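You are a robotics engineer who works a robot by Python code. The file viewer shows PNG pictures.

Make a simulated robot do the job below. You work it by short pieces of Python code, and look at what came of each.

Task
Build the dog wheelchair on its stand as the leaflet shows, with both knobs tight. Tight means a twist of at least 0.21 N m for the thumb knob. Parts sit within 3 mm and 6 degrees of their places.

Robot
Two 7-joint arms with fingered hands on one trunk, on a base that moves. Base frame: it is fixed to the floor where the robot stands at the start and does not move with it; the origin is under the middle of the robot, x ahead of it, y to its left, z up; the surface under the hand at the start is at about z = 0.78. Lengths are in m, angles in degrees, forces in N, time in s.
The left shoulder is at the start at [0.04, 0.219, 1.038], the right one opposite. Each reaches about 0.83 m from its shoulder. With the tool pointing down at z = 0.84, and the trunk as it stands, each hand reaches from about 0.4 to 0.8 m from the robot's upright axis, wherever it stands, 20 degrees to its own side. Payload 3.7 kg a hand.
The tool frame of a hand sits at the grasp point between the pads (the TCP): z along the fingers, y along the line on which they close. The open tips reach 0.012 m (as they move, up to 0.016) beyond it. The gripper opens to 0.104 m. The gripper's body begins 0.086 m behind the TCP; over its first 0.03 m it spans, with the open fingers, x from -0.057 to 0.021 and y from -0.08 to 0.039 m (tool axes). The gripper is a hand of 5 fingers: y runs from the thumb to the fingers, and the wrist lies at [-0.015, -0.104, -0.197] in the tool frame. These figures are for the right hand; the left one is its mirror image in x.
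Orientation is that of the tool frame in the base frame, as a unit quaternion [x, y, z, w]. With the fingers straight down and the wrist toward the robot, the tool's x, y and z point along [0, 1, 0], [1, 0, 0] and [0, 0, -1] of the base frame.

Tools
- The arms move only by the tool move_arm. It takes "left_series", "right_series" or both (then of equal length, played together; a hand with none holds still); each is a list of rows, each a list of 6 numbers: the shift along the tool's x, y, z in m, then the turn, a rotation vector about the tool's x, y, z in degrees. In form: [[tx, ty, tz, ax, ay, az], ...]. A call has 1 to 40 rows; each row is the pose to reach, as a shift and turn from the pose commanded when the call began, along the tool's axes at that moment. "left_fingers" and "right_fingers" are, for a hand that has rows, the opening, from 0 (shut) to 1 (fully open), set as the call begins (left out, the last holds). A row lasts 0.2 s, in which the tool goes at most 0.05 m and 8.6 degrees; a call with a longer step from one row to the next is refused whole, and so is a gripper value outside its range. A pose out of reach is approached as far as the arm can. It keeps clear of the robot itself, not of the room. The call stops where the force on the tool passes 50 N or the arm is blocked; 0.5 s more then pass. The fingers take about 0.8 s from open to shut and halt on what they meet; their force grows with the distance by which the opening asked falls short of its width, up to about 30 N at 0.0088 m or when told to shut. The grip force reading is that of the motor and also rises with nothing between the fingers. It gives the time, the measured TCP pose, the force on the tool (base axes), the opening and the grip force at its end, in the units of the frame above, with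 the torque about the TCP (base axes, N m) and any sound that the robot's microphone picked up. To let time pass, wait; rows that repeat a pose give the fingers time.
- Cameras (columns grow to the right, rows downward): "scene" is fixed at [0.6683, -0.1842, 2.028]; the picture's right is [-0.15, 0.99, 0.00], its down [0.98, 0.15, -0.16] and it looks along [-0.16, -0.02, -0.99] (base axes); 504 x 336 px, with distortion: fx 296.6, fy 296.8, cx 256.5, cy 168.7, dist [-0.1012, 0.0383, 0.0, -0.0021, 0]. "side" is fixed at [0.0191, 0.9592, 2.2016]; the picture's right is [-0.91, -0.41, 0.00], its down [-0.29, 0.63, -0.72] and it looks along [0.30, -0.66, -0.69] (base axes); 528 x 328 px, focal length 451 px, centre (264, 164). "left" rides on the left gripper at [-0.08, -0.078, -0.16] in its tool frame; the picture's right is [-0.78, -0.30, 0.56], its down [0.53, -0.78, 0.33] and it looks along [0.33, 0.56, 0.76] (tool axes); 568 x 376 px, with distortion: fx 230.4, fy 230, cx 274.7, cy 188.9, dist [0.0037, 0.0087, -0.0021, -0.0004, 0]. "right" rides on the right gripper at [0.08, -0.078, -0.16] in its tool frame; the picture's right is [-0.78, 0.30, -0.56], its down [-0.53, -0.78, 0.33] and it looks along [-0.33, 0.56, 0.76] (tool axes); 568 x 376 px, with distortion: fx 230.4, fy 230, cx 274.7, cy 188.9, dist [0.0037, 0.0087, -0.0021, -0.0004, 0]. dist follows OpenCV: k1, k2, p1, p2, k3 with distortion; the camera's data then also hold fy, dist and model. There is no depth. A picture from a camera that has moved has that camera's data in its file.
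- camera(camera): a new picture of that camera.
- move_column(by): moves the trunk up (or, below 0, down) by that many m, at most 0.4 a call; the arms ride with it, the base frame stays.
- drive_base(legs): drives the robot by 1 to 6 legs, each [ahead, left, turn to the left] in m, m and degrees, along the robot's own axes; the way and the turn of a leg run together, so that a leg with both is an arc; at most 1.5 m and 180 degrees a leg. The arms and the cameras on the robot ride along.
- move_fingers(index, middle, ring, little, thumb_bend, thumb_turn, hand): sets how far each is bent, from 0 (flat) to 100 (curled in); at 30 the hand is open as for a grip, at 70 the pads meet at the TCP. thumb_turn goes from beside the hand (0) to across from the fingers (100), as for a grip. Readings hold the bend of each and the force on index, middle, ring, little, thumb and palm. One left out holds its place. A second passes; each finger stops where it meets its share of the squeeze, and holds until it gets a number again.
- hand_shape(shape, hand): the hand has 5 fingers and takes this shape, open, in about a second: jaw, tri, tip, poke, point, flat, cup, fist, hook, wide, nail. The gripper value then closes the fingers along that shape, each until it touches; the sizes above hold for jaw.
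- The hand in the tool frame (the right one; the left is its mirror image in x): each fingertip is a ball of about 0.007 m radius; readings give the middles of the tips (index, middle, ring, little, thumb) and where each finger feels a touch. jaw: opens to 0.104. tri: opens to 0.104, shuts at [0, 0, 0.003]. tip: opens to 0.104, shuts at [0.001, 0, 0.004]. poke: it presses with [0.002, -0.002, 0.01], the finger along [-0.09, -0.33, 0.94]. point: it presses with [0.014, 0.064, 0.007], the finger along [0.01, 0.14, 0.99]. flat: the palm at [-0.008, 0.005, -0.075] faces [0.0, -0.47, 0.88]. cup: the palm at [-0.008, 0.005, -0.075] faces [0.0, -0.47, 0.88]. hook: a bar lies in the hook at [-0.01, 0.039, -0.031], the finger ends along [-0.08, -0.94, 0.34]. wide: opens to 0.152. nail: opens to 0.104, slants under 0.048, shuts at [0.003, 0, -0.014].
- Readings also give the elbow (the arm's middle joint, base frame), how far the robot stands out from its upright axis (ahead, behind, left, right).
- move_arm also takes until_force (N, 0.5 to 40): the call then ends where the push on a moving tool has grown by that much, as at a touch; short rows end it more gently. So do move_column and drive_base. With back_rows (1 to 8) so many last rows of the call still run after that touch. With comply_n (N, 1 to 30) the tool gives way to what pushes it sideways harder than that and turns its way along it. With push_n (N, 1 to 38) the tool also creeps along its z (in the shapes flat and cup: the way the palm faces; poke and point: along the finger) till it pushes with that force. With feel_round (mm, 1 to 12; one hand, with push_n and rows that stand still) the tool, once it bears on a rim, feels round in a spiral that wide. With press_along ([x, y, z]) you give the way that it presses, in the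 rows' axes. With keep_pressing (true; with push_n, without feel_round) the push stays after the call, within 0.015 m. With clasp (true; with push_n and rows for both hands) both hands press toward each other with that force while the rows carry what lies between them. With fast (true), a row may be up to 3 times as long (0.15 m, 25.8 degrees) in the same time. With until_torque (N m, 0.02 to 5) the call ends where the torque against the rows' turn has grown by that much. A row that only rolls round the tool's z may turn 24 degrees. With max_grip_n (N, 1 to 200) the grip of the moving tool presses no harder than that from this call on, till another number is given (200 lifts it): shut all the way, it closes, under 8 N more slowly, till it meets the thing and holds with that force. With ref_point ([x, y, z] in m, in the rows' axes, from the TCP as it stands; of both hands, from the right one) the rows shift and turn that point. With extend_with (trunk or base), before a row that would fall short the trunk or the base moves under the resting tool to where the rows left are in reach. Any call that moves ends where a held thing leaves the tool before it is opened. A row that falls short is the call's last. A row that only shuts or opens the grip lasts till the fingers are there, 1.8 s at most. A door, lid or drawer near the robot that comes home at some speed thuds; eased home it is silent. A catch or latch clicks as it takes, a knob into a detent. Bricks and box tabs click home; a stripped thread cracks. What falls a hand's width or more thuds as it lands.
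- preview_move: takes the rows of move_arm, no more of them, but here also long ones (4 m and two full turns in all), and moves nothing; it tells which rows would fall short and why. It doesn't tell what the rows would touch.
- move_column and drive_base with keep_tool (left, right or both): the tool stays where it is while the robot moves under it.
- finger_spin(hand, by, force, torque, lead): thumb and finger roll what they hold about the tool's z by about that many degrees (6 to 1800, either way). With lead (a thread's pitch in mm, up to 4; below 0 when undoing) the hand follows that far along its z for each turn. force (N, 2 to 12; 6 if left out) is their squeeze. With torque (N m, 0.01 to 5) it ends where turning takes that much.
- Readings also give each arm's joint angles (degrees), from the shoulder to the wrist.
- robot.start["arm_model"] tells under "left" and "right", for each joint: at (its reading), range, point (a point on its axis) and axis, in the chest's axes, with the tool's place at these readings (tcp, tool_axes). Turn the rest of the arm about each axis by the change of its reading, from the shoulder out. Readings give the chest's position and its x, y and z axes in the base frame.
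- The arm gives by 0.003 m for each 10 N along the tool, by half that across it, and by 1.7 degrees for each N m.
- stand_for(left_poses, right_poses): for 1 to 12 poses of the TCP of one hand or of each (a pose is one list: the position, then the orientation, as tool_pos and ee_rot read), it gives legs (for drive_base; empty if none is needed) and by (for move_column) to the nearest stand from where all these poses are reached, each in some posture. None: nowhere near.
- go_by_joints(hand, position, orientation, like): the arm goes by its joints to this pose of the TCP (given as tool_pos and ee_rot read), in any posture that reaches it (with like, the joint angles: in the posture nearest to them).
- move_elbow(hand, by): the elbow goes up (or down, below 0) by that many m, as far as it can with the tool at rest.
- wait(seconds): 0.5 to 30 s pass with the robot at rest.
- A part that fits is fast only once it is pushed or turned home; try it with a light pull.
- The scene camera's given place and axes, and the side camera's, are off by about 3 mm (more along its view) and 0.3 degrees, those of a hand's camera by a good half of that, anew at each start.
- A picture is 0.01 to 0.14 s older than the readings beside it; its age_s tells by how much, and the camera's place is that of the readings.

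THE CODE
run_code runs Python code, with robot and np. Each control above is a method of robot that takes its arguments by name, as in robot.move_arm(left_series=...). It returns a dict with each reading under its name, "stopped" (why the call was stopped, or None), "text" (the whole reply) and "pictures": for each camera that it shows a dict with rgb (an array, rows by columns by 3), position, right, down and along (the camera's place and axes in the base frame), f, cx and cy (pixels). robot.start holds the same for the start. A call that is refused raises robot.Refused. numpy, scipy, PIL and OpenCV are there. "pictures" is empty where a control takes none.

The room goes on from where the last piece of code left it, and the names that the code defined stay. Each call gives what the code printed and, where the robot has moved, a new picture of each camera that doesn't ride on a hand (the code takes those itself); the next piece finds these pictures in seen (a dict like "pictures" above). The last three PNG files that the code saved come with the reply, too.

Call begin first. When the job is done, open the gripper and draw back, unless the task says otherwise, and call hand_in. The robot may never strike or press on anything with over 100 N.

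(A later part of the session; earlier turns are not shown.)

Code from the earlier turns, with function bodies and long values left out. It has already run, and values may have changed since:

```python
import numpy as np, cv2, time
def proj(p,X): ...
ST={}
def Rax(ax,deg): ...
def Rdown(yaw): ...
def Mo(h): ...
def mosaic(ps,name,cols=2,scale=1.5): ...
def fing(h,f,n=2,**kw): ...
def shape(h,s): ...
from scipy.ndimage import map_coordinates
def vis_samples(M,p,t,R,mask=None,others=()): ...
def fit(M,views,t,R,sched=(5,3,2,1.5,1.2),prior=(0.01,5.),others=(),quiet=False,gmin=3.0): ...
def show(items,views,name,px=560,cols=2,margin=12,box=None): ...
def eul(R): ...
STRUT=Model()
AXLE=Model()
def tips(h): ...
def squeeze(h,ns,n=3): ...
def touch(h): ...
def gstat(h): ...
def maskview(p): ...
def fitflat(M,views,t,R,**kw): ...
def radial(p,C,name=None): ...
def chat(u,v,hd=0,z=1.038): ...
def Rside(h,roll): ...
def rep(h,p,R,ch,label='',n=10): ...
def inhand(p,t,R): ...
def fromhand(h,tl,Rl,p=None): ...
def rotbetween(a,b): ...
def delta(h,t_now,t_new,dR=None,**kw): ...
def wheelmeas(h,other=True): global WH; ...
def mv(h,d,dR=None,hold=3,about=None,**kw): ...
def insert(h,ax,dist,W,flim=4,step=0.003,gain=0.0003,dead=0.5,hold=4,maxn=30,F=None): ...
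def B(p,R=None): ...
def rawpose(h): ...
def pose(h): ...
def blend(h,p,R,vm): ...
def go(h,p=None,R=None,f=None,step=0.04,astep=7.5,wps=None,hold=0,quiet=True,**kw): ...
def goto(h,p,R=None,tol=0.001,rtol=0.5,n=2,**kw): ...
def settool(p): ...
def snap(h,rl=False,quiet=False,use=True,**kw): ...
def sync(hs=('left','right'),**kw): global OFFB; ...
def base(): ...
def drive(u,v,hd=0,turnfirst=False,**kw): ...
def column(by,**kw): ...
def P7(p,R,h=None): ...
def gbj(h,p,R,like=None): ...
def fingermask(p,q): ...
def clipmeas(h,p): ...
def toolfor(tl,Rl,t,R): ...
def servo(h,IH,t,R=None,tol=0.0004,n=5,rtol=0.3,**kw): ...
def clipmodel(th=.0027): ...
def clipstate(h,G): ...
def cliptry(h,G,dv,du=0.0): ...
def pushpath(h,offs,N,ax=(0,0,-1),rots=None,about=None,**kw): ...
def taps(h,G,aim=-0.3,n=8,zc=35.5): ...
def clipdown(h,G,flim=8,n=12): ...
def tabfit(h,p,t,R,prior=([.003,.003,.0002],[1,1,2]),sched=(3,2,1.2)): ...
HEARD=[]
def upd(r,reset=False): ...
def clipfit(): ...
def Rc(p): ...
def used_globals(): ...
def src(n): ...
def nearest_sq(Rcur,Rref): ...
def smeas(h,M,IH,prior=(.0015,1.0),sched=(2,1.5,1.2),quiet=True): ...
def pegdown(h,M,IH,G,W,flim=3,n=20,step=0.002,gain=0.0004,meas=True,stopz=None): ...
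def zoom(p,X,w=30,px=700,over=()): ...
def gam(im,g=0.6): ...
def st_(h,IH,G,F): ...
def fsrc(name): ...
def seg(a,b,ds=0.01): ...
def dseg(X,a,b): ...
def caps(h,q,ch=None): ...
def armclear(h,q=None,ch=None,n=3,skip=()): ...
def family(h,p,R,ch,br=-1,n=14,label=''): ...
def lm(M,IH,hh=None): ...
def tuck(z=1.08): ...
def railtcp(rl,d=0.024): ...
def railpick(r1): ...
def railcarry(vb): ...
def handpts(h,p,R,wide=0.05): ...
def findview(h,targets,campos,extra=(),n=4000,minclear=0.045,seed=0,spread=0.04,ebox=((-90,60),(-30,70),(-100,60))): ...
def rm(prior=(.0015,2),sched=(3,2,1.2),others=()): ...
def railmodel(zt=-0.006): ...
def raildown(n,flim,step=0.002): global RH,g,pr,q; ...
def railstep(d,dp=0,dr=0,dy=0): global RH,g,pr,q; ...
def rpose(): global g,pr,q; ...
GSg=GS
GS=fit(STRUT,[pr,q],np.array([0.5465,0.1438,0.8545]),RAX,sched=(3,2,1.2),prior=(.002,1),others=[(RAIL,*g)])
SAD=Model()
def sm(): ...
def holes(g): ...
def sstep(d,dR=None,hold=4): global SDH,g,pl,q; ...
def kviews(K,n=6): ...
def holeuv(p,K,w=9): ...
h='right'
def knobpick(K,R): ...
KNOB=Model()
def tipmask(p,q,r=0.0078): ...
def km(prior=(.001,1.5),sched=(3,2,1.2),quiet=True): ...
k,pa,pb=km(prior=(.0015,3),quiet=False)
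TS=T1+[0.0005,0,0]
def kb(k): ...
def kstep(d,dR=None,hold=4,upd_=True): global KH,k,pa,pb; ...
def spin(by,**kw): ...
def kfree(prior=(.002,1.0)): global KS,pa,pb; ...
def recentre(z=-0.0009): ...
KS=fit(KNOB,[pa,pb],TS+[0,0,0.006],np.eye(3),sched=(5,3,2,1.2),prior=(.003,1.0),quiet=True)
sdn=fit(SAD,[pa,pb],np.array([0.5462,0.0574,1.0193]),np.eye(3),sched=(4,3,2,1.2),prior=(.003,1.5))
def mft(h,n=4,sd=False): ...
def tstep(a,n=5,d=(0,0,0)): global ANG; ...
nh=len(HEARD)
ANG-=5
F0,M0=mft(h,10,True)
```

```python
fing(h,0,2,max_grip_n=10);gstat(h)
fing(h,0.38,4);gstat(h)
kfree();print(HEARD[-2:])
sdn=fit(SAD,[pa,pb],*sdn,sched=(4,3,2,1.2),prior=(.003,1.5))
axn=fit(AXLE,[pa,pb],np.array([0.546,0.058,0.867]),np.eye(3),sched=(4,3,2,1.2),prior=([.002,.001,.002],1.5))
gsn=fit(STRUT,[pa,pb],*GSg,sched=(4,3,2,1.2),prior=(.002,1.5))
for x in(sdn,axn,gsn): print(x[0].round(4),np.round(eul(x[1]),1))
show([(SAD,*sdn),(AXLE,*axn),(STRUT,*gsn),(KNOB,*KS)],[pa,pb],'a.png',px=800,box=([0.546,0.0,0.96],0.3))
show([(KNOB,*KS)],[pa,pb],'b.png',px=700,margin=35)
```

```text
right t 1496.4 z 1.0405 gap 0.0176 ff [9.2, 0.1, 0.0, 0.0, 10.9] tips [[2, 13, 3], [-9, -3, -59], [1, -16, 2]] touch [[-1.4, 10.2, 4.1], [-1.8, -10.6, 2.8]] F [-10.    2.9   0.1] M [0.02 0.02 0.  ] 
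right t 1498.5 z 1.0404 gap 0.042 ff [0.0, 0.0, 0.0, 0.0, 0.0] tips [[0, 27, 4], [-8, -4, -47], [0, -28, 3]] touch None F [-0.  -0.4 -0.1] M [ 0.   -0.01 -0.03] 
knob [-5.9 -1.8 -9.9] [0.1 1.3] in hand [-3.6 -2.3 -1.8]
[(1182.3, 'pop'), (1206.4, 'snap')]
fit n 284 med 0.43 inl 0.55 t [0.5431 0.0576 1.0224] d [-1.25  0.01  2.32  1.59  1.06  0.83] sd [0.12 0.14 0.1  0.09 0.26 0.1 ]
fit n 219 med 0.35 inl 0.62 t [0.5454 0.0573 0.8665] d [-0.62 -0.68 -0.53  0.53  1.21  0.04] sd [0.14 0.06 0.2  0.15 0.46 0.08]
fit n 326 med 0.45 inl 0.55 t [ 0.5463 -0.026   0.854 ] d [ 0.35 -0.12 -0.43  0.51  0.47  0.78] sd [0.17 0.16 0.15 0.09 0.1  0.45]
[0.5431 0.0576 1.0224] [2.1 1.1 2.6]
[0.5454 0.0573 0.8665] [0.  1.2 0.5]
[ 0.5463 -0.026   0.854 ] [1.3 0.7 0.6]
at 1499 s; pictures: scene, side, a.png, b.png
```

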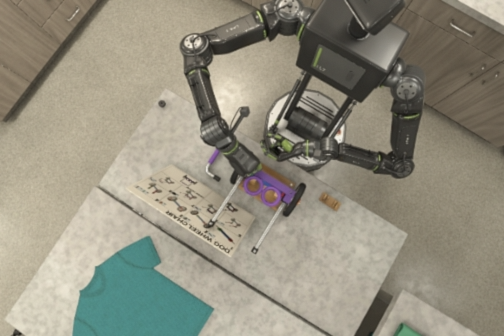

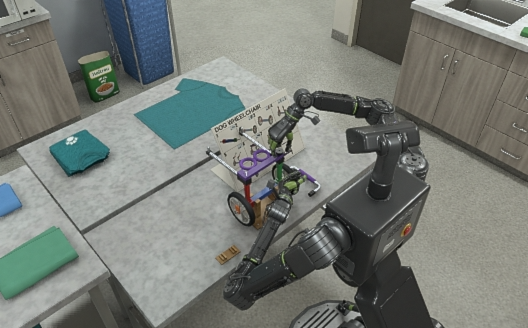

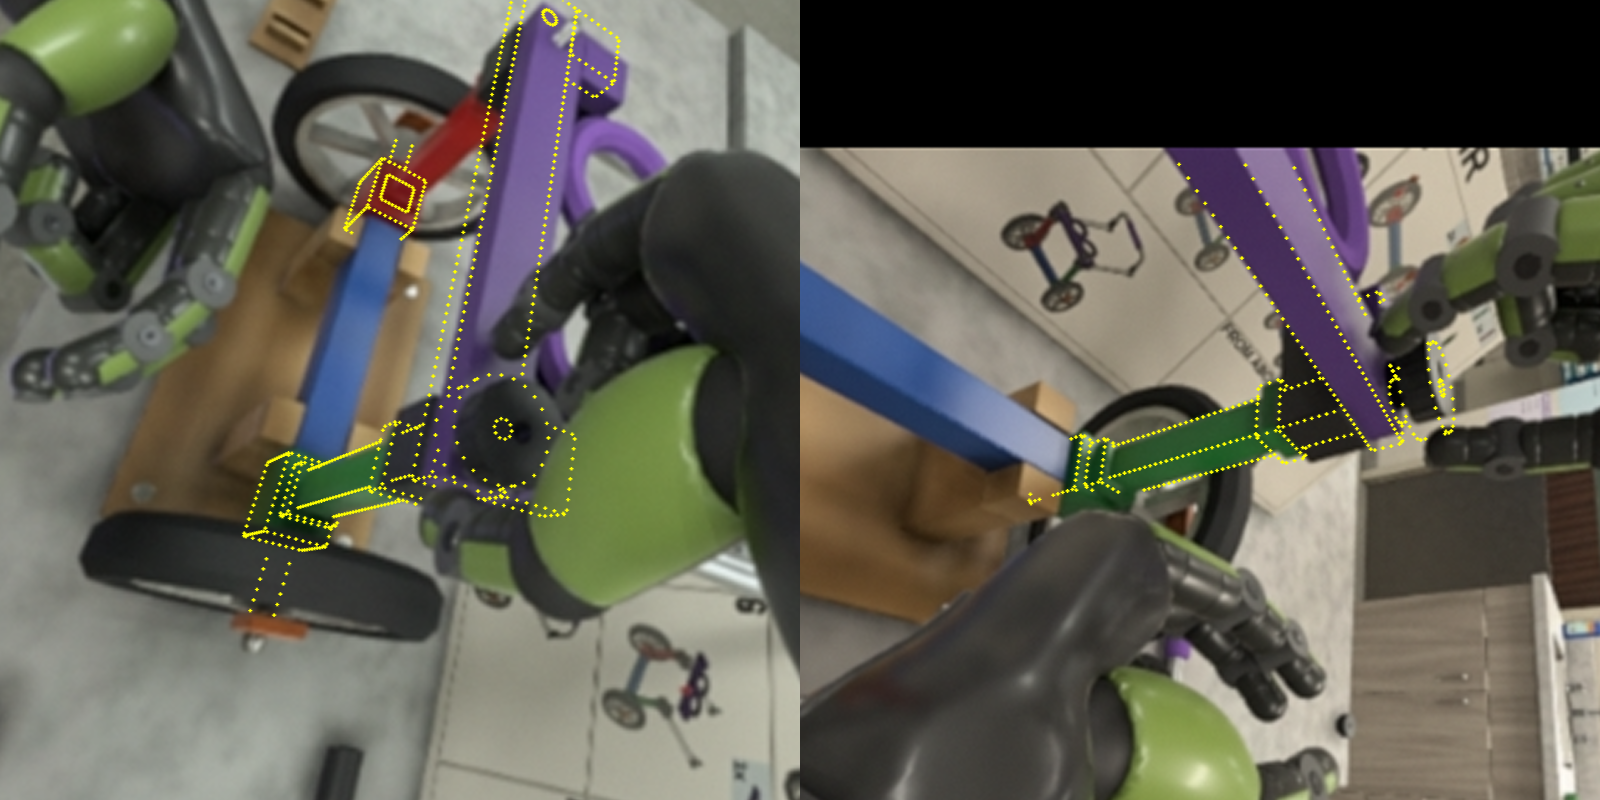

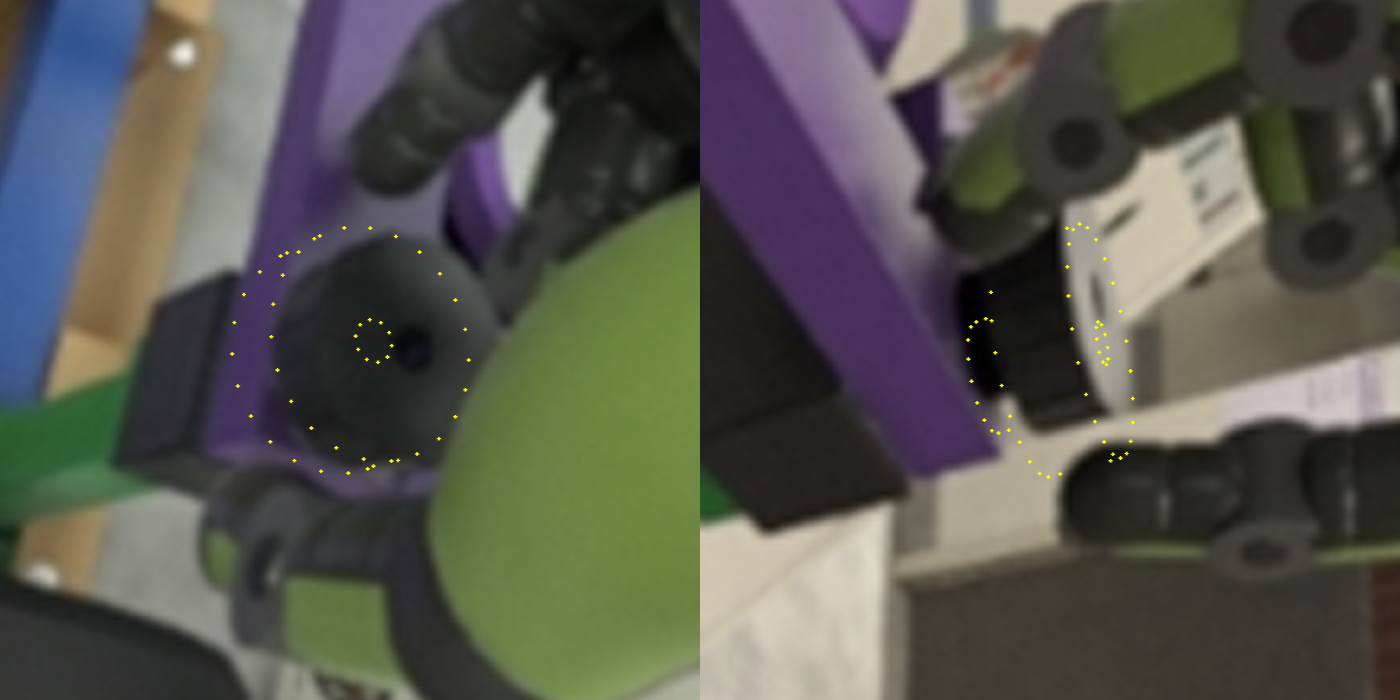

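```python
def score(M,views,t,R):
    tot=[];
    for p in views:
        P,T=vis_samples(M,p,t,R,others=())
        if len(P)==0: continue
        W_=P@R.T+t;uv=proj(p,W_);d=proj(p,W_+T@R.T*1e-4)-uv;d/=np.linalg.norm(d,axis=1,keepdims=True)+1e-12;n=np.c_[-d[:,1],d[:,0]]
        im=np.sqrt(p['rgb'].astype(np.float32))
        f_=lambda q:np.stack([map_coordinates(im[...,c],[q[:,1],q[:,0]],order=1,mode='nearest') for c in range(3)],-1)
        g_=np.linalg.norm(f_(uv+n*0.7)-f_(uv-n*0.7),axis=1);tot.append(np.sqrt(np.minimum(g_,3)).mean())
    return np.mean(tot)
def kbest(zs=-0.0106,new=True,dus=(-6,-4,-2,0,2),dvs=(-1.5,1.0)):
    global KS,pa,pb
    if new:
        pr=snap('right',True,quiet=True);pl=snap('left',True,quiet=True);pa,pb=tipmask(pr,pr),tipmask(pl,pr)
    res=[]
    for du in dus:
        for dv in dvs:
            kk=fit(KNOB,[pa,pb],TS+[du*1e-3,dv*1e-3,zs+0.016],np.eye(3),sched=(3,2,1.2),prior=(.002,1.0),quiet=True);res.append((score(KNOB,[pa,pb],*kk),kk))
    res.sort(key=lambda x:-x[0]);KS=res[0][1]
    print('knob',((kb(KS)-TS)*1e3).round(1),(KS[1][:2,2]*57.3).round(1),'in hand',(inhand(pa,*KS)[0]*1e3).round(1),'score',np.round([x[0] for x in res[:6]],2));return KS
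kbest(new=False)
sdn=fit(SAD,[pa,pb],np.array([KS[0][0]-0.0005,0.0574,1.0193]),Rax([0,1,0],1.5),sched=(4,3,2,1.2),prior=(.003,1.5))
print(sdn[0].round(4),np.round(eul(sdn[1]),1))
show([(SAD,*sdn),(KNOB,*KS)],[pa,pb],'a.png',px=800,box=([0.546,0.03,1.0],0.22))
show([(KNOB,*KS)],[pa,pb],'b.png',px=700,margin=35)
```

```text
knob [  0.3  -0.6 -10. ] [-0.3  0.9] in hand [-9.3 -0.2 -1.8] score [1.36 1.35 1.35 1.35 1.34 1.34]
fit n 383 med 0.3 inl 0.67 t [0.5504 0.058  1.0189] d [ 0.98  0.64 -0.37  0.68  0.92 -0.06] sd [0.07 0.11 0.07 0.07 0.21 0.06]
[0.5504 0.058  1.0189] [-0.   2.4  0.7]
at 1499 s; pictures: a.png, b.png
```

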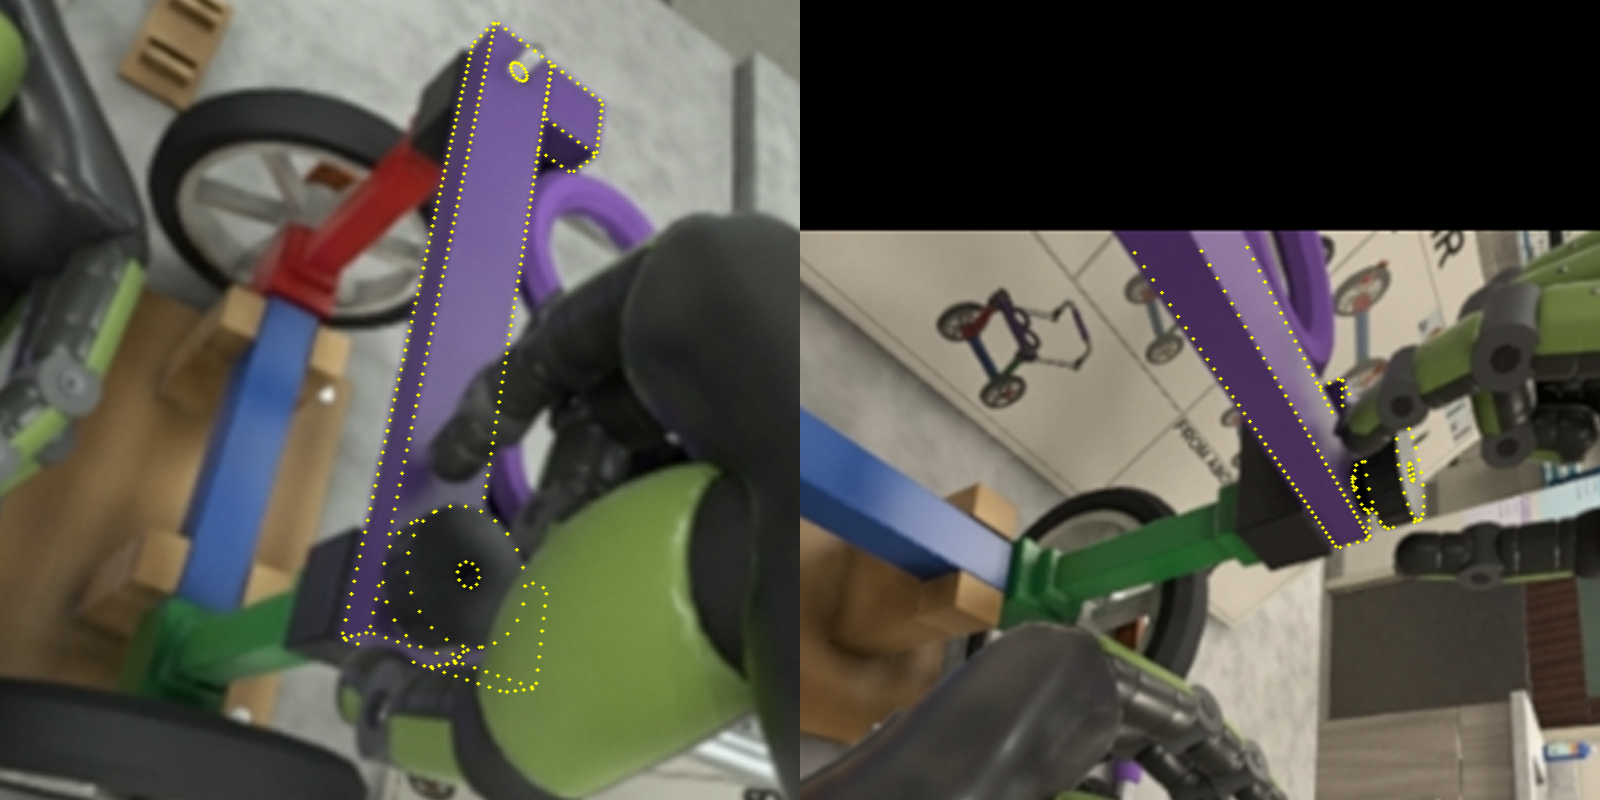

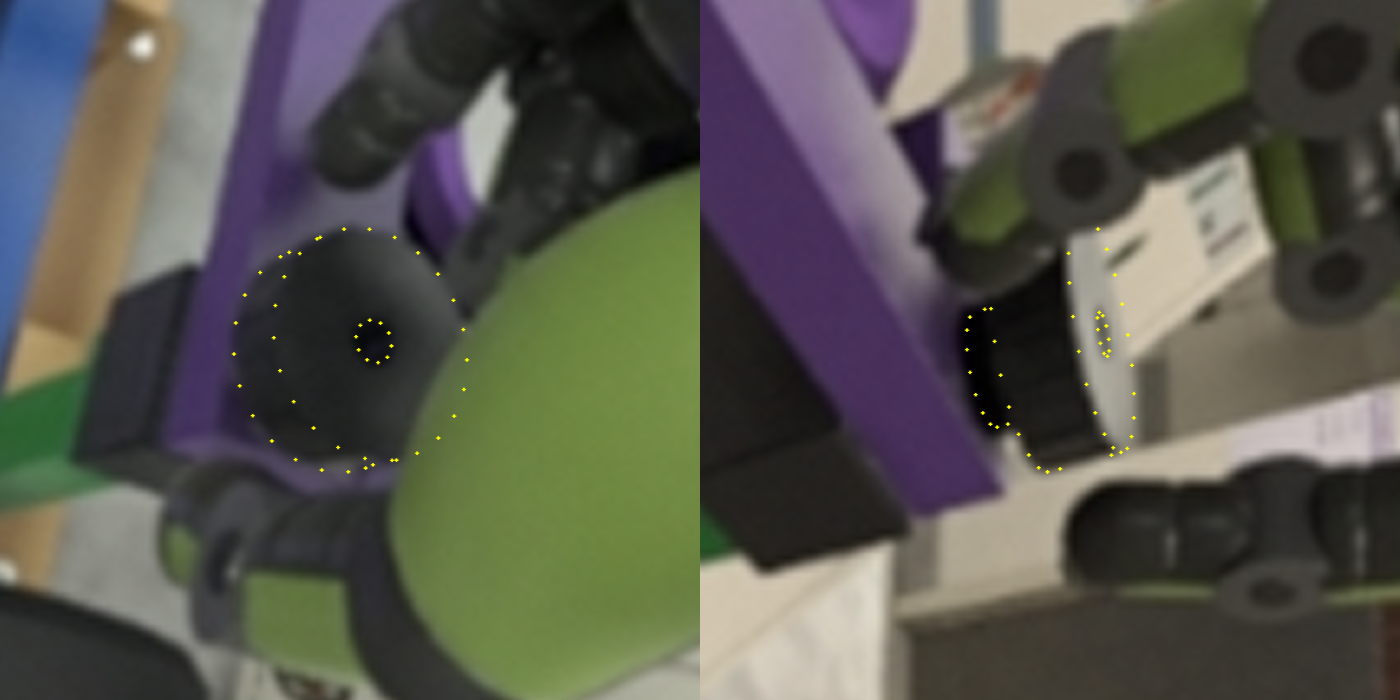

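```python
mv(h,[0,0,0.04],hold=1,step=0.015)
shape(h,'tri');fing(h,0.42,3)
Rk=Rax([0,1,0],0.5)@Rdown(115)
tk=KS[0]+[-0.001,0,0]-Rk@[0,-0.0004,-0.0012]
goto(h,tk+[0,0,0.03],Rk,step=0.01);gstat(h)
kbest(zs=-0.0102,dus=(-3,0,1.5),dvs=(-0.5,))
d=tk+[0,0,0.012]-pa['tool'][0];mv(h,d,hold=2,step=0.006,until_force=3)
kbest(zs=-0.0102,dus=(-3,0,1.5),dvs=(-0.5,))
show([(KNOB,*KS)],[pa,pb],'b.png',px=700,margin=45)
```

```text
right at [ 0.5491 -0.0277  1.071 ] err [ 0.3 -0.4  0.1] [0. 0. 0.] F [0.1 0.  0. ] gap 0.0435 q [91, 25, -72, 65, 119, -96, -69]
right t 1504.6 z 1.071 gap 0.0435 ff [0.1, 0.0, 0.0, 0.0, 0.0] tips [[8, 29, 5], [-10, 29, 5], [0, -30, 4]] touch None F [0.1 0.  0. ] M [-0.01  0.03  0.01] 
knob [  0.2  -0.1 -10.4] [ 0.6 -0.2] in hand [-0.2 -1.  29.3] score [1.4  1.39 1.39]
knob [  0.9   0.  -10.5] [0.2 0.4] in hand [-1.8 -0.5 11.7] score [1.36 1.35 1.3 ]
at 1506 s; pictures: scene, side, b.png
```

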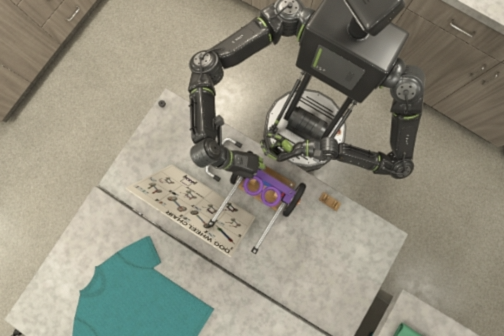

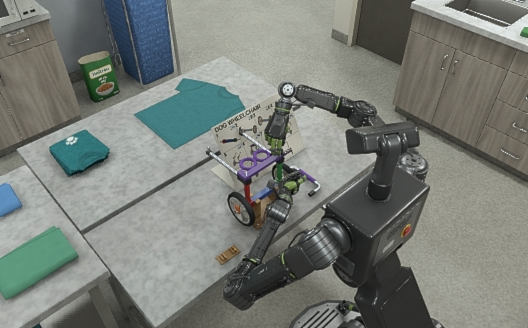

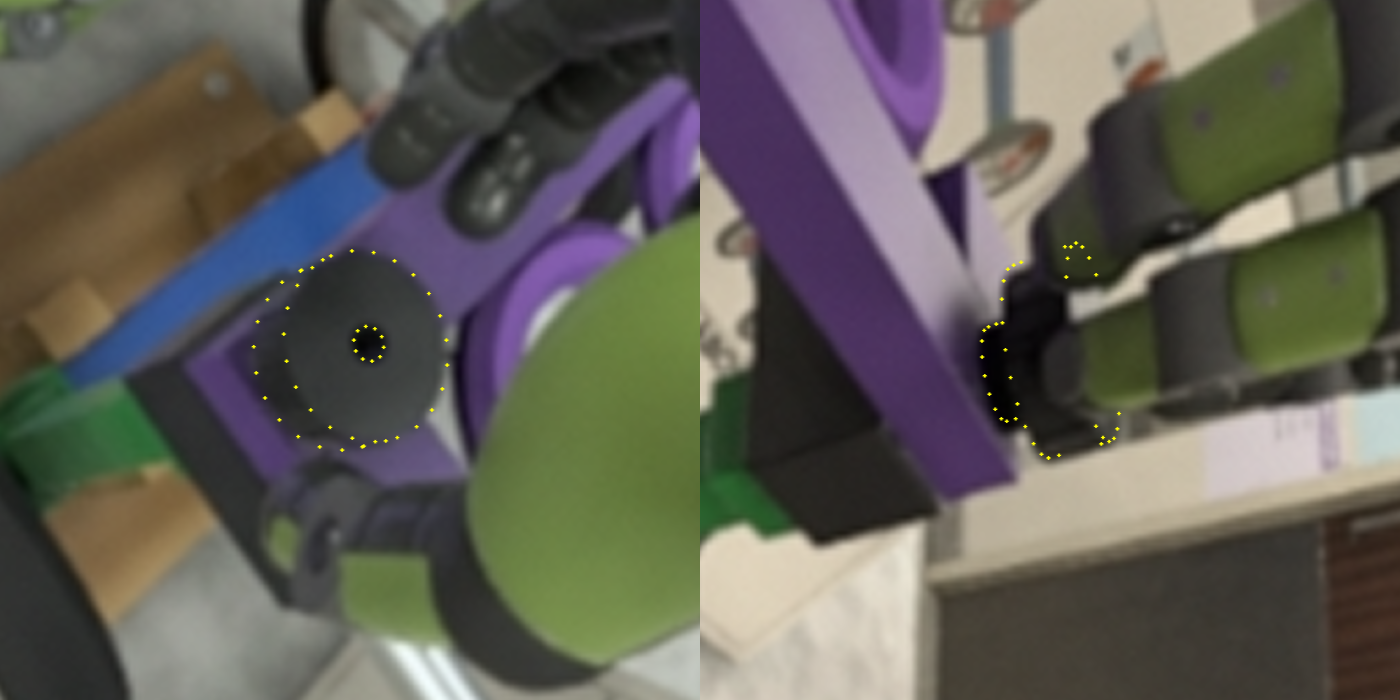

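```python
KT=np.array([-0.0012,0.0005,-0.0008])
def cen3(gain=0.8,**kw):
    ih=inhand(pa,*KS)[0];d=pa['tool'][1]@(ih-KT)
    if np.linalg.norm(d)>0.0007: mv(h,d*gain,hold=2,**kw)
    kfree()
cen3(0.95,until_force=3);cen3()
F0,M0=mft(h,10,True);print(F0.round(2),M0.round(3))
for N in(3,8,14):
    squeeze(h,[N],3);F,M=mft(h,4);print('   ',(F-F0).round(2),(M-M0).round(3))
    if np.linalg.norm(F-F0)>3: break
kfree();print(HEARD[-2:])
show([(KNOB,*KS)],[pa,pb],'b.png',px=700,margin=45)
```

```text
knob [  1.   -0.1 -10.2] [-0.   0.4] in hand [-0.7  0.3 -1. ]
knob [  1.   -0.1 -10.1] [-0.2  0.4] in hand [-0.6  0.3 -1. ]
sd [0.66 0.71 0.42] [0.029 0.022 0.026]
[-0.19  0.31  0.06] [-0.011  0.005  0.003]
right t 1511.9 z 1.0412 gap 0.0227 ff [1.2, 2.8, 0.1, 0.0, 3.5] tips [[9, 20, 4], [-7, 19, 3], [0, -21, 3]] touch [[7.1, 12.5, 3.9], [-6.5, 13.7, 3.8], [-0.7, -15.3, 2.8]] F [-0.1  0.1  1. ] M [-0.03 -0.04  0.  ] 
    [0.05 0.55 0.59] [ 0.003 -0.025 -0.02 ]
right t 1514.0 z 1.0412 gap 0.0208 ff [2.9, 5.1, 0.0, 0.0, 7.8] tips [[9, 18, 4], [-9, 18, 4], [0, -19, 2]] touch [[6.6, 12.4, 3.6], [-8.3, 14.4, 4.7], [-0.9, -14.9, 3.2]] F [-0.4 -0.1  1.7] M [ 0.02 -0.01 -0.04] 
    [-0.53 -0.53  0.79] [ 0.018  0.011 -0.003]
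right t 1515.9 z 1.0412 gap 0.0207 ff [6.0, 8.8, 0.0, 0.1, 14.6] tips [[9, 17, 4], [-9, 18, 4], [0, -19, 3]] touch [[7.2, 12.7, 3.3], [-8.0, 14.5, 3.6], [-0.4, -14.3, 3.2]] F [-0.3 -0.  -0.5] M [ 0.   -0.06 -0.02] 
    [-0.49 -0.62 -0.14] [ 0.016  0.021 -0.033]
knob [ 1.  -0.1 -9.8] [-0.2  0.2] in hand [-0.9  0.3 -1.2]
[(1182.3, 'pop'), (1206.4, 'snap')]
at 1517 s; pictures: scene, side, b.png
```

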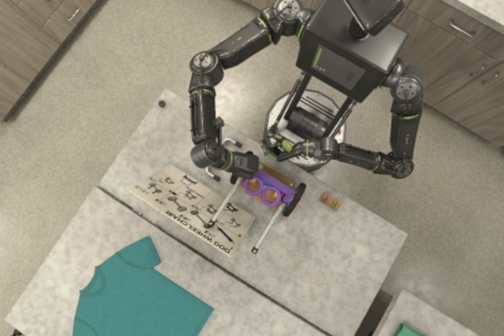

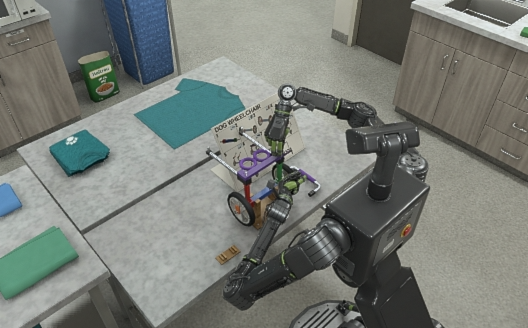

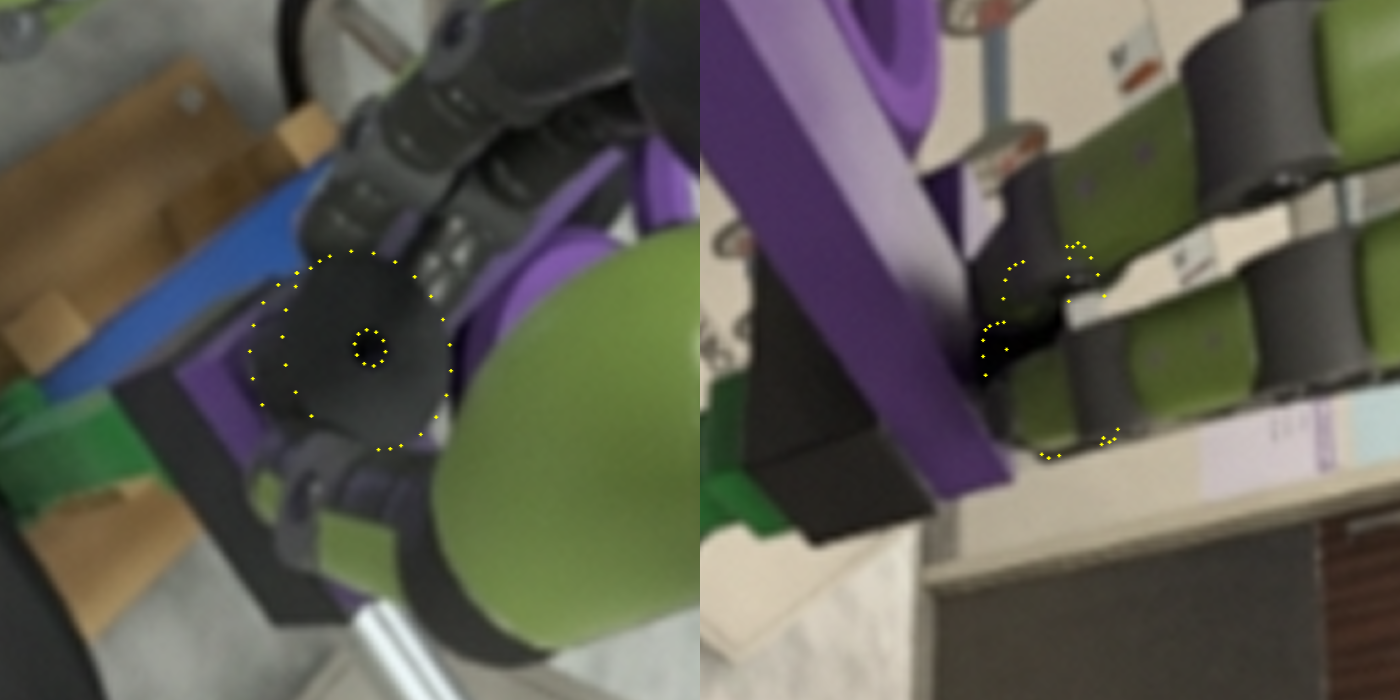

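```python
squeeze(h,[22],3);F,M=mft(h,4);print('   ',(F-F0).round(2),(M-M0).round(3))
M0=np.array([0,0,0.]);F0=np.array([-0.1,0,-0.1])
ANG=0;nh=len(HEARD)
if np.linalg.norm(F-F0)<3:
  for i in range(7):
    F,Mz=tstep(4,n=6)
    if Mz>0.245 or np.linalg.norm(F[:2])>3.2 or len(HEARD)>nh: break
kfree()
```

```text
right t 1517.8 z 1.0412 gap 0.0196 ff [9.9, 12.9, 0.0, 0.0, 21.0] tips [[8, 17, 5], [-8, 18, 4], [0, -19, 3]] touch [[6.6, 13.3, 4.4], [-6.9, 14.3, 4.5], [-0.6, -15.4, 3.5]] F [-2.6  0.4  0.5] M [-0.03 -0.02 -0.07] 
    [-0.52 -0.23  0.01] [ 0.029 -0.017 -0.07 ]
ang 4 F [0.1 1.  2.4] M [ 0.03  -0.007  0.013] Mz 0.013 ff 10.1 21.1 gap 0.0188 [[8.2, 13.7, 3.2], [-6.4, 14.5, 4.1], [-1.1, -13.6, 2.9]] (1206.4, 'snap')
ang 8 F [ 0.1 -0.6  0.6] M [0.032 0.006 0.105] Mz 0.106 ff 12.0 21.2 gap 0.0192 [[7.4, 12.9, 3.4], [-5.1, 14.3, 3.8], [-0.6, -13.5, 3.5]] (1206.4, 'snap')
ang 12 F [-2.4  0.3  0.4] M [0.038 0.027 0.232] Mz 0.229 ff 13.1 21.0 gap 0.0192 [[7.2, 13.2, 4.2], [-7.1, 13.9, 4.4], [-1.4, -14.0, 3.0]] (1206.4, 'snap')
ang 16 F [-1.3  1.1  2.3] M [0.032 0.004 0.228] Mz 0.225 ff 12.8 21.6 gap 0.0193 [[6.4, 12.5, 3.8], [-6.5, 14.0, 3.6], [-0.1, -14.1, 3.1]] (1206.4, 'snap')
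ang 20 F [-3.2 -0.2  1. ] M [0.019 0.023 0.275] Mz 0.272 ff 13.4 21.8 gap 0.0193 [[5.5, 13.3, 3.8], [-6.7, 14.4, 4.4], [0.3, -14.6, 2.8]] (1206.4, 'snap')
knob [  1.4  -0.5 -10.1] [-0.  -0.2] in hand [-1.7  0.5 -1.3]
at 1532 s; pictures: scene, side
```

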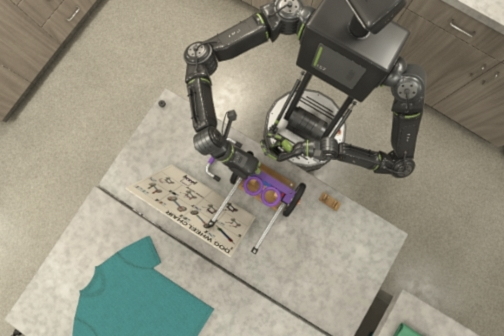

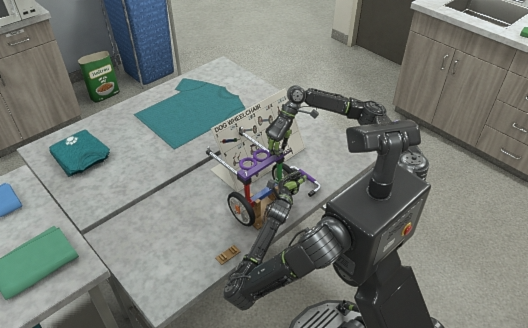

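```python
F,M=mft(h,12,True);print(F.round(2),M.round(3),HEARD[-2:])
mv(h,[-0.0007,0,0],hold=1);F,M=mft(h,10,True);print(F.round(2),M.round(3),HEARD[-2:])
```

```text
sd [0.39 0.61 0.43] [0.019 0.021 0.029]
[-3.15  0.01  1.13] [0.006 0.021 0.241] [(1182.3, 'pop'), (1206.4, 'snap')]
sd [0.4  0.42 0.54] [0.019 0.016 0.012]
[-1.44 -0.12  2.68] [0.013 0.003 0.228] [(1182.3, 'pop'), (1206.4, 'snap')]
at 1540 s; pictures: scene, side
```

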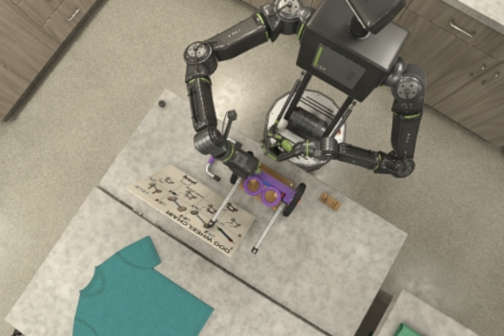

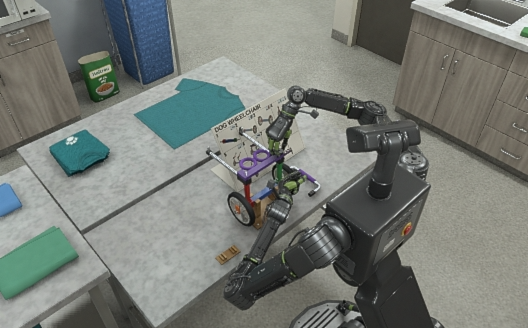

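```python
for i in range(3):
    F,Mz=tstep(3,n=10,d=(-0.0003,0,0.0002))
    if Mz>0.272 or np.linalg.norm(F[:2])>4 or len(HEARD)>nh: break
kfree()
```

```text
ang 23 F [-1.2 -0.4  0.4] M [-0.     0.009  0.235] Mz 0.235 ff 12.9 21.9 gap 0.0192 [[7.3, 11.9, 3.3], [-6.3, 13.2, 4.5], [-0.4, -14.3, 3.3]] (1206.4, 'snap')
ang 26 F [-0.3 -0.1  0.1] M [-0.017 -0.008  0.242] Mz 0.242 ff 12.8 22.1 gap 0.0192 [[6.7, 12.0, 2.7], [-7.4, 14.1, 4.1], [-0.2, -14.2, 3.0]] (1206.4, 'snap')
   **  heard : pop
ang 29 F [-0.2 -0.  -0.2] M [-0.022  0.011  0.216] Mz 0.216 ff 12.1 21.5 gap 0.0186 [[7.4, 12.4, 2.5], [-7.8, 14.8, 3.8], [-0.6, -14.4, 2.3]] (1548.6, 'pop')
knob [ 0.1  0.2 -9.6] [0.4 0.2] in hand [-1.9  0.5 -0.7]
at 1552 s; pictures: scene, side
```

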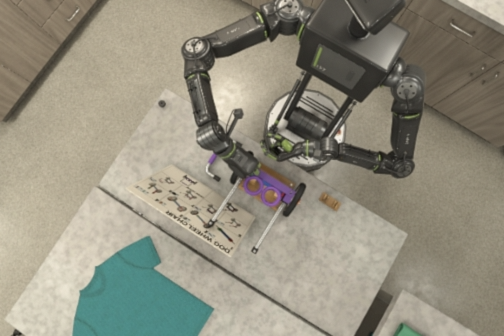

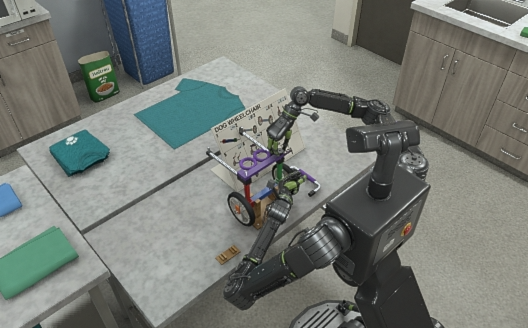

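```python
for i in range(3):
    F,Mz=tstep(-3.5,n=5)
    if Mz<0.05: break
kfree()
ga=np.array([0.546,-0.027,0.885]);ra=np.array([0.546,0.143,0.885])
mosaic([gam(zoom(pa,ga,45)),gam(zoom(pb,ga,45)),gam(zoom(pa,ra,45)),gam(zoom(pb,ra,45))],'a.png',2,1)
axn=fit(AXLE,[pa,pb],np.array([0.546,0.058,0.867]),np.eye(3),sched=(4,3,2,1.2),prior=([.002,.001,.002],1.5))
gsn=fit(STRUT,[pa,pb],*GSg,sched=(4,3,2,1.2),prior=(.002,2.5))
for x in(axn,gsn): print(x[0].round(4),np.round(eul(x[1]),1))
```

```text
ang 25.5 F [ 0.2  0.3 -0.3] M [-0.012  0.012  0.126] Mz 0.126 ff 12.8 21.7 gap 0.0185 [[7.7, 12.1, 3.9], [-6.0, 13.9, 4.4], [0.8, -14.0, 3.1]] (1548.6, 'pop')
ang 22.0 F [0.  0.2 0. ] M [-0.018 -0.008  0.004] Mz 0.004 ff 9.1 15.9 gap 0.0201 [[6.6, 12.3, 3.4], [-5.8, 13.9, 4.7], [0.9, -13.6, 2.4]] (1548.6, 'pop')
knob [-0.2  0.  -9.5] [0.  0.2] in hand [-1.3 -0.  -0.8]
fit n 237 med 0.39 inl 0.59 t [0.5454 0.0573 0.8661] d [-0.61 -0.73 -0.9   0.36 -0.2  -0.46] sd [0.14 0.06 0.19 0.14 0.49 0.08]
fit n 319 med 0.4 inl 0.63 t [ 0.5463 -0.0273  0.8554] d [ 0.3  -1.43  0.97 -0.56 -0.06  1.31] sd [0.15 0.16 0.13 0.1  0.09 0.43]
[0.5454 0.0573 0.8661] [-0.5 -0.2  0.4]
[ 0.5463 -0.0273  0.8554] [ 1.8  0.2 -0.4]
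at 1557 s; pictures: scene, side, a.png
```

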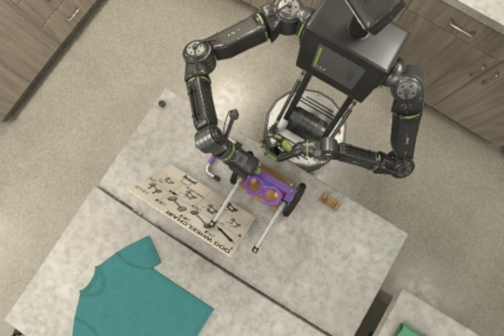

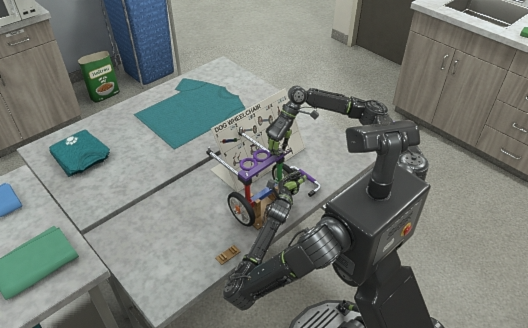

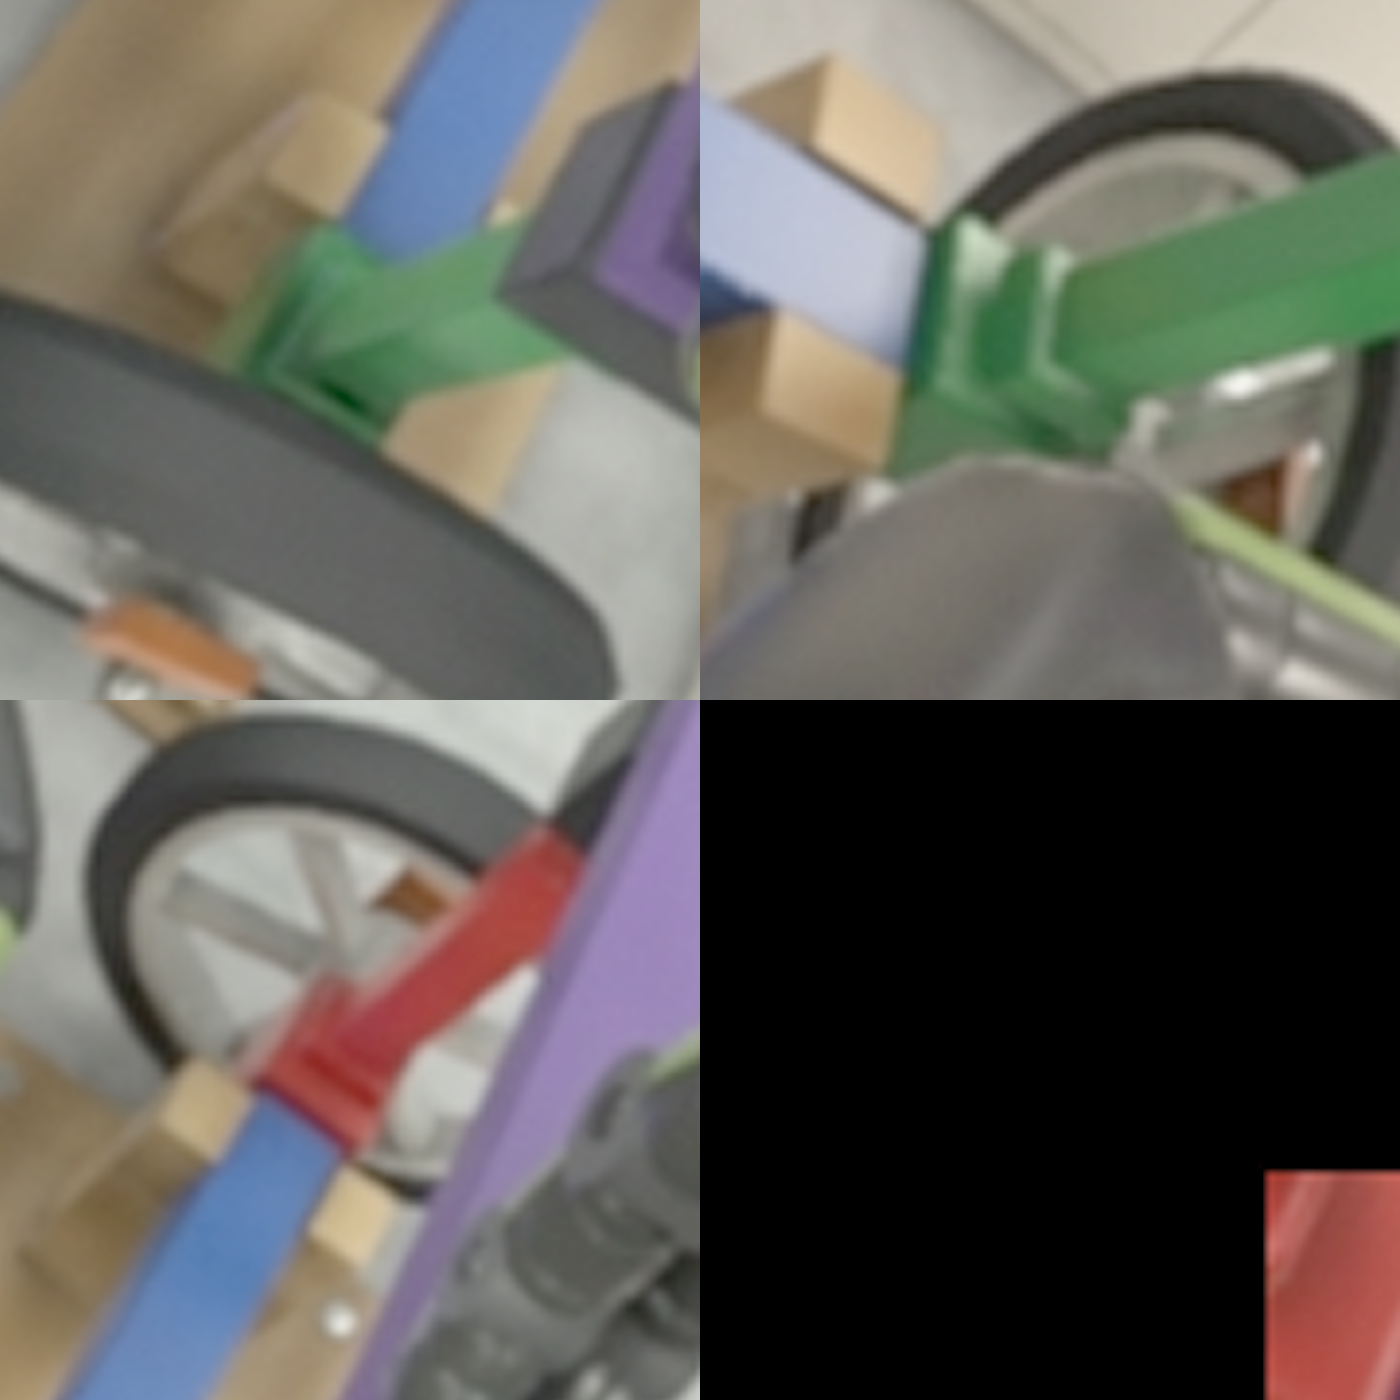

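```python
nh=len(HEARD)
for i in range(8):
    F=mv(h,[0,0,-0.0007],hold=3)-F0;print(F.round(1),Mo(h).round(2),pose(h)[0].round(4),HEARD[-1])
    if len(HEARD)>nh or F[2]>11: break
kfree()
```

```text
[0.6 0.1 0. ] [-0.04  0.01  0.04] [ 0.548  -0.0281  1.0409] (1548.6, 'pop')
[ 0.4 -0.1  0.4] [ 0.02 -0.    0.02] [ 0.548  -0.0281  1.0401] (1548.6, 'pop')
[ 0.6 -0.8  2.4] [-0.01 -0.02 -0.08] [ 0.548  -0.0281  1.0394] (1548.6, 'pop')
[ 0.3 -0.1  4.2] [ 0.05  0.   -0.04] [ 0.548  -0.0281  1.0387] (1548.6, 'pop')
[ 0.1 -0.1  4.2] [-0.    0.01 -0.04] [ 0.548  -0.0281  1.038 ] (1548.6, 'pop')
[ 0.1 -0.8  6.1] [ 0.01  0.   -0.04] [ 0.5481 -0.0284  1.0381] (1548.6, 'pop')
[ 0.4 -1.   6. ] [-0.    0.01 -0.03] [ 0.5481 -0.0284  1.0374] (1548.6, 'pop')
[ 0.1 -1.1  7.6] [ 0.   -0.01 -0.05] [ 0.5481 -0.0284  1.0367] (1548.6, 'pop')
knob [ -0.3  -0.2 -10.6] [0.6 0.1] in hand [-2.1  0.2 -2.1]
at 1565 s; pictures: scene, side
```

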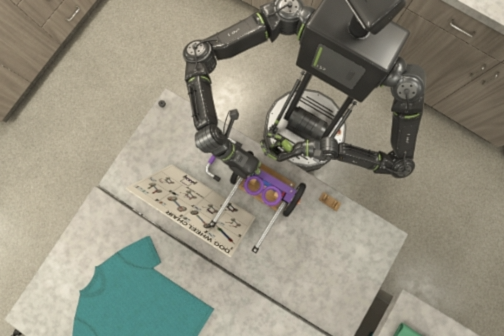

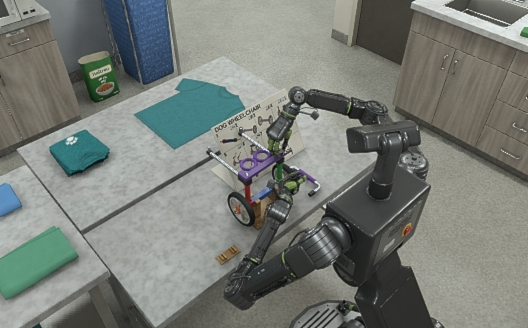

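```python
for i in range(4):
    F=mv(h,[0,0,-0.0007],hold=3)-F0;print(F.round(1),Mo(h).round(2),pose(h)[0].round(4),HEARD[-1],[x for x in touch(h) if x])
    if len(HEARD)>nh or F[2]>11: break
kfree()
axn=fit(AXLE,[pa,pb],np.array([0.546,0.058,0.867]),np.eye(3),sched=(4,3,2,1.2),prior=([.002,.001,.002],1.5))
gsn=fit(STRUT,[pa,pb],*GSg,sched=(4,3,2,1.2),prior=(.002,2.5))
rsn=fit(STRUT,[pa],*GS,sched=(4,3,2,1.2),prior=(.002,2.5))
sdn=fit(SAD,[pa,pb],*sdn,sched=(4,3,2,1.2),prior=(.003,1.5))
for x in(axn,gsn,rsn,sdn): print(x[0].round(4),np.round(eul(x[1]),1))
show([(SAD,*sdn),(AXLE,*axn),(STRUT,*gsn),(STRUT,*rsn),(KNOB,*KS)],[pa,pb],'a.png',px=800,box=([0.546,0.03,0.94],0.3))
```

```text
[-0.1 -1.3  8. ] [-0.01  0.01 -0.03] [ 0.5479 -0.0281  1.0372] (1548.6, 'pop') [[7.1, 12.1, 3.6], [-7.8, 13.7, 3.3], [-0.5, -14.5, 3.2]]
[-0.1 -1.  10.1] [ 0.01  0.   -0.03] [ 0.5479 -0.0281  1.0365] (1548.6, 'pop') [[7.0, 11.9, 3.1], [-7.7, 13.9, 4.1], [-1.4, -14.2, 3.5]]
[-0.1 -1.4 11.4] [ 0.04 -0.02  0.  ] [ 0.5479 -0.0281  1.0358] (1548.6, 'pop') [[6.6, 12.0, 2.6], [-7.8, 13.5, 3.9], [-1.3, -14.8, 3.1]]
knob [ -0.5   0.1 -10.7] [0.9 0.4] in hand [-2.2  0.2 -2.5]
fit n 232 med 0.38 inl 0.57 t [0.5454 0.0572 0.866 ] d [-0.55 -0.77 -1.04  0.29 -0.01 -0.33] sd [0.14 0.07 0.19 0.15 0.48 0.08]
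fit n 317 med 0.38 inl 0.62 t [ 0.5461 -0.0265  0.8545] d [ 0.11 -0.6   0.   -0.19 -0.05  1.11] sd [0.17 0.16 0.14 0.09 0.09 0.43]
fit n 185 med 0.43 inl 0.55 t [0.5471 0.1436 0.853 ] d [ 0.41  1.17 -0.97  0.4  -0.61  0.01] sd [0.37 1.04 1.48 0.47 0.18 0.76]
fit n 368 med 0.31 inl 0.66 t [0.5481 0.0586 1.0188] d [-2.3   0.54 -0.18 -0.48 -1.26  0.83] sd [0.07 0.15 0.06 0.07 0.17 0.06]
[0.5454 0.0572 0.866 ] [-0.3 -0.   0.3]
[ 0.5461 -0.0265  0.8545] [ 1.6  0.2 -0.1]
[0.5471 0.1436 0.853 ] [-0.6 -0.6  0.1]
[0.5481 0.0586 1.0188] [0.8 1.2 0.2]
at 1568 s; pictures: scene, side, a.png
```

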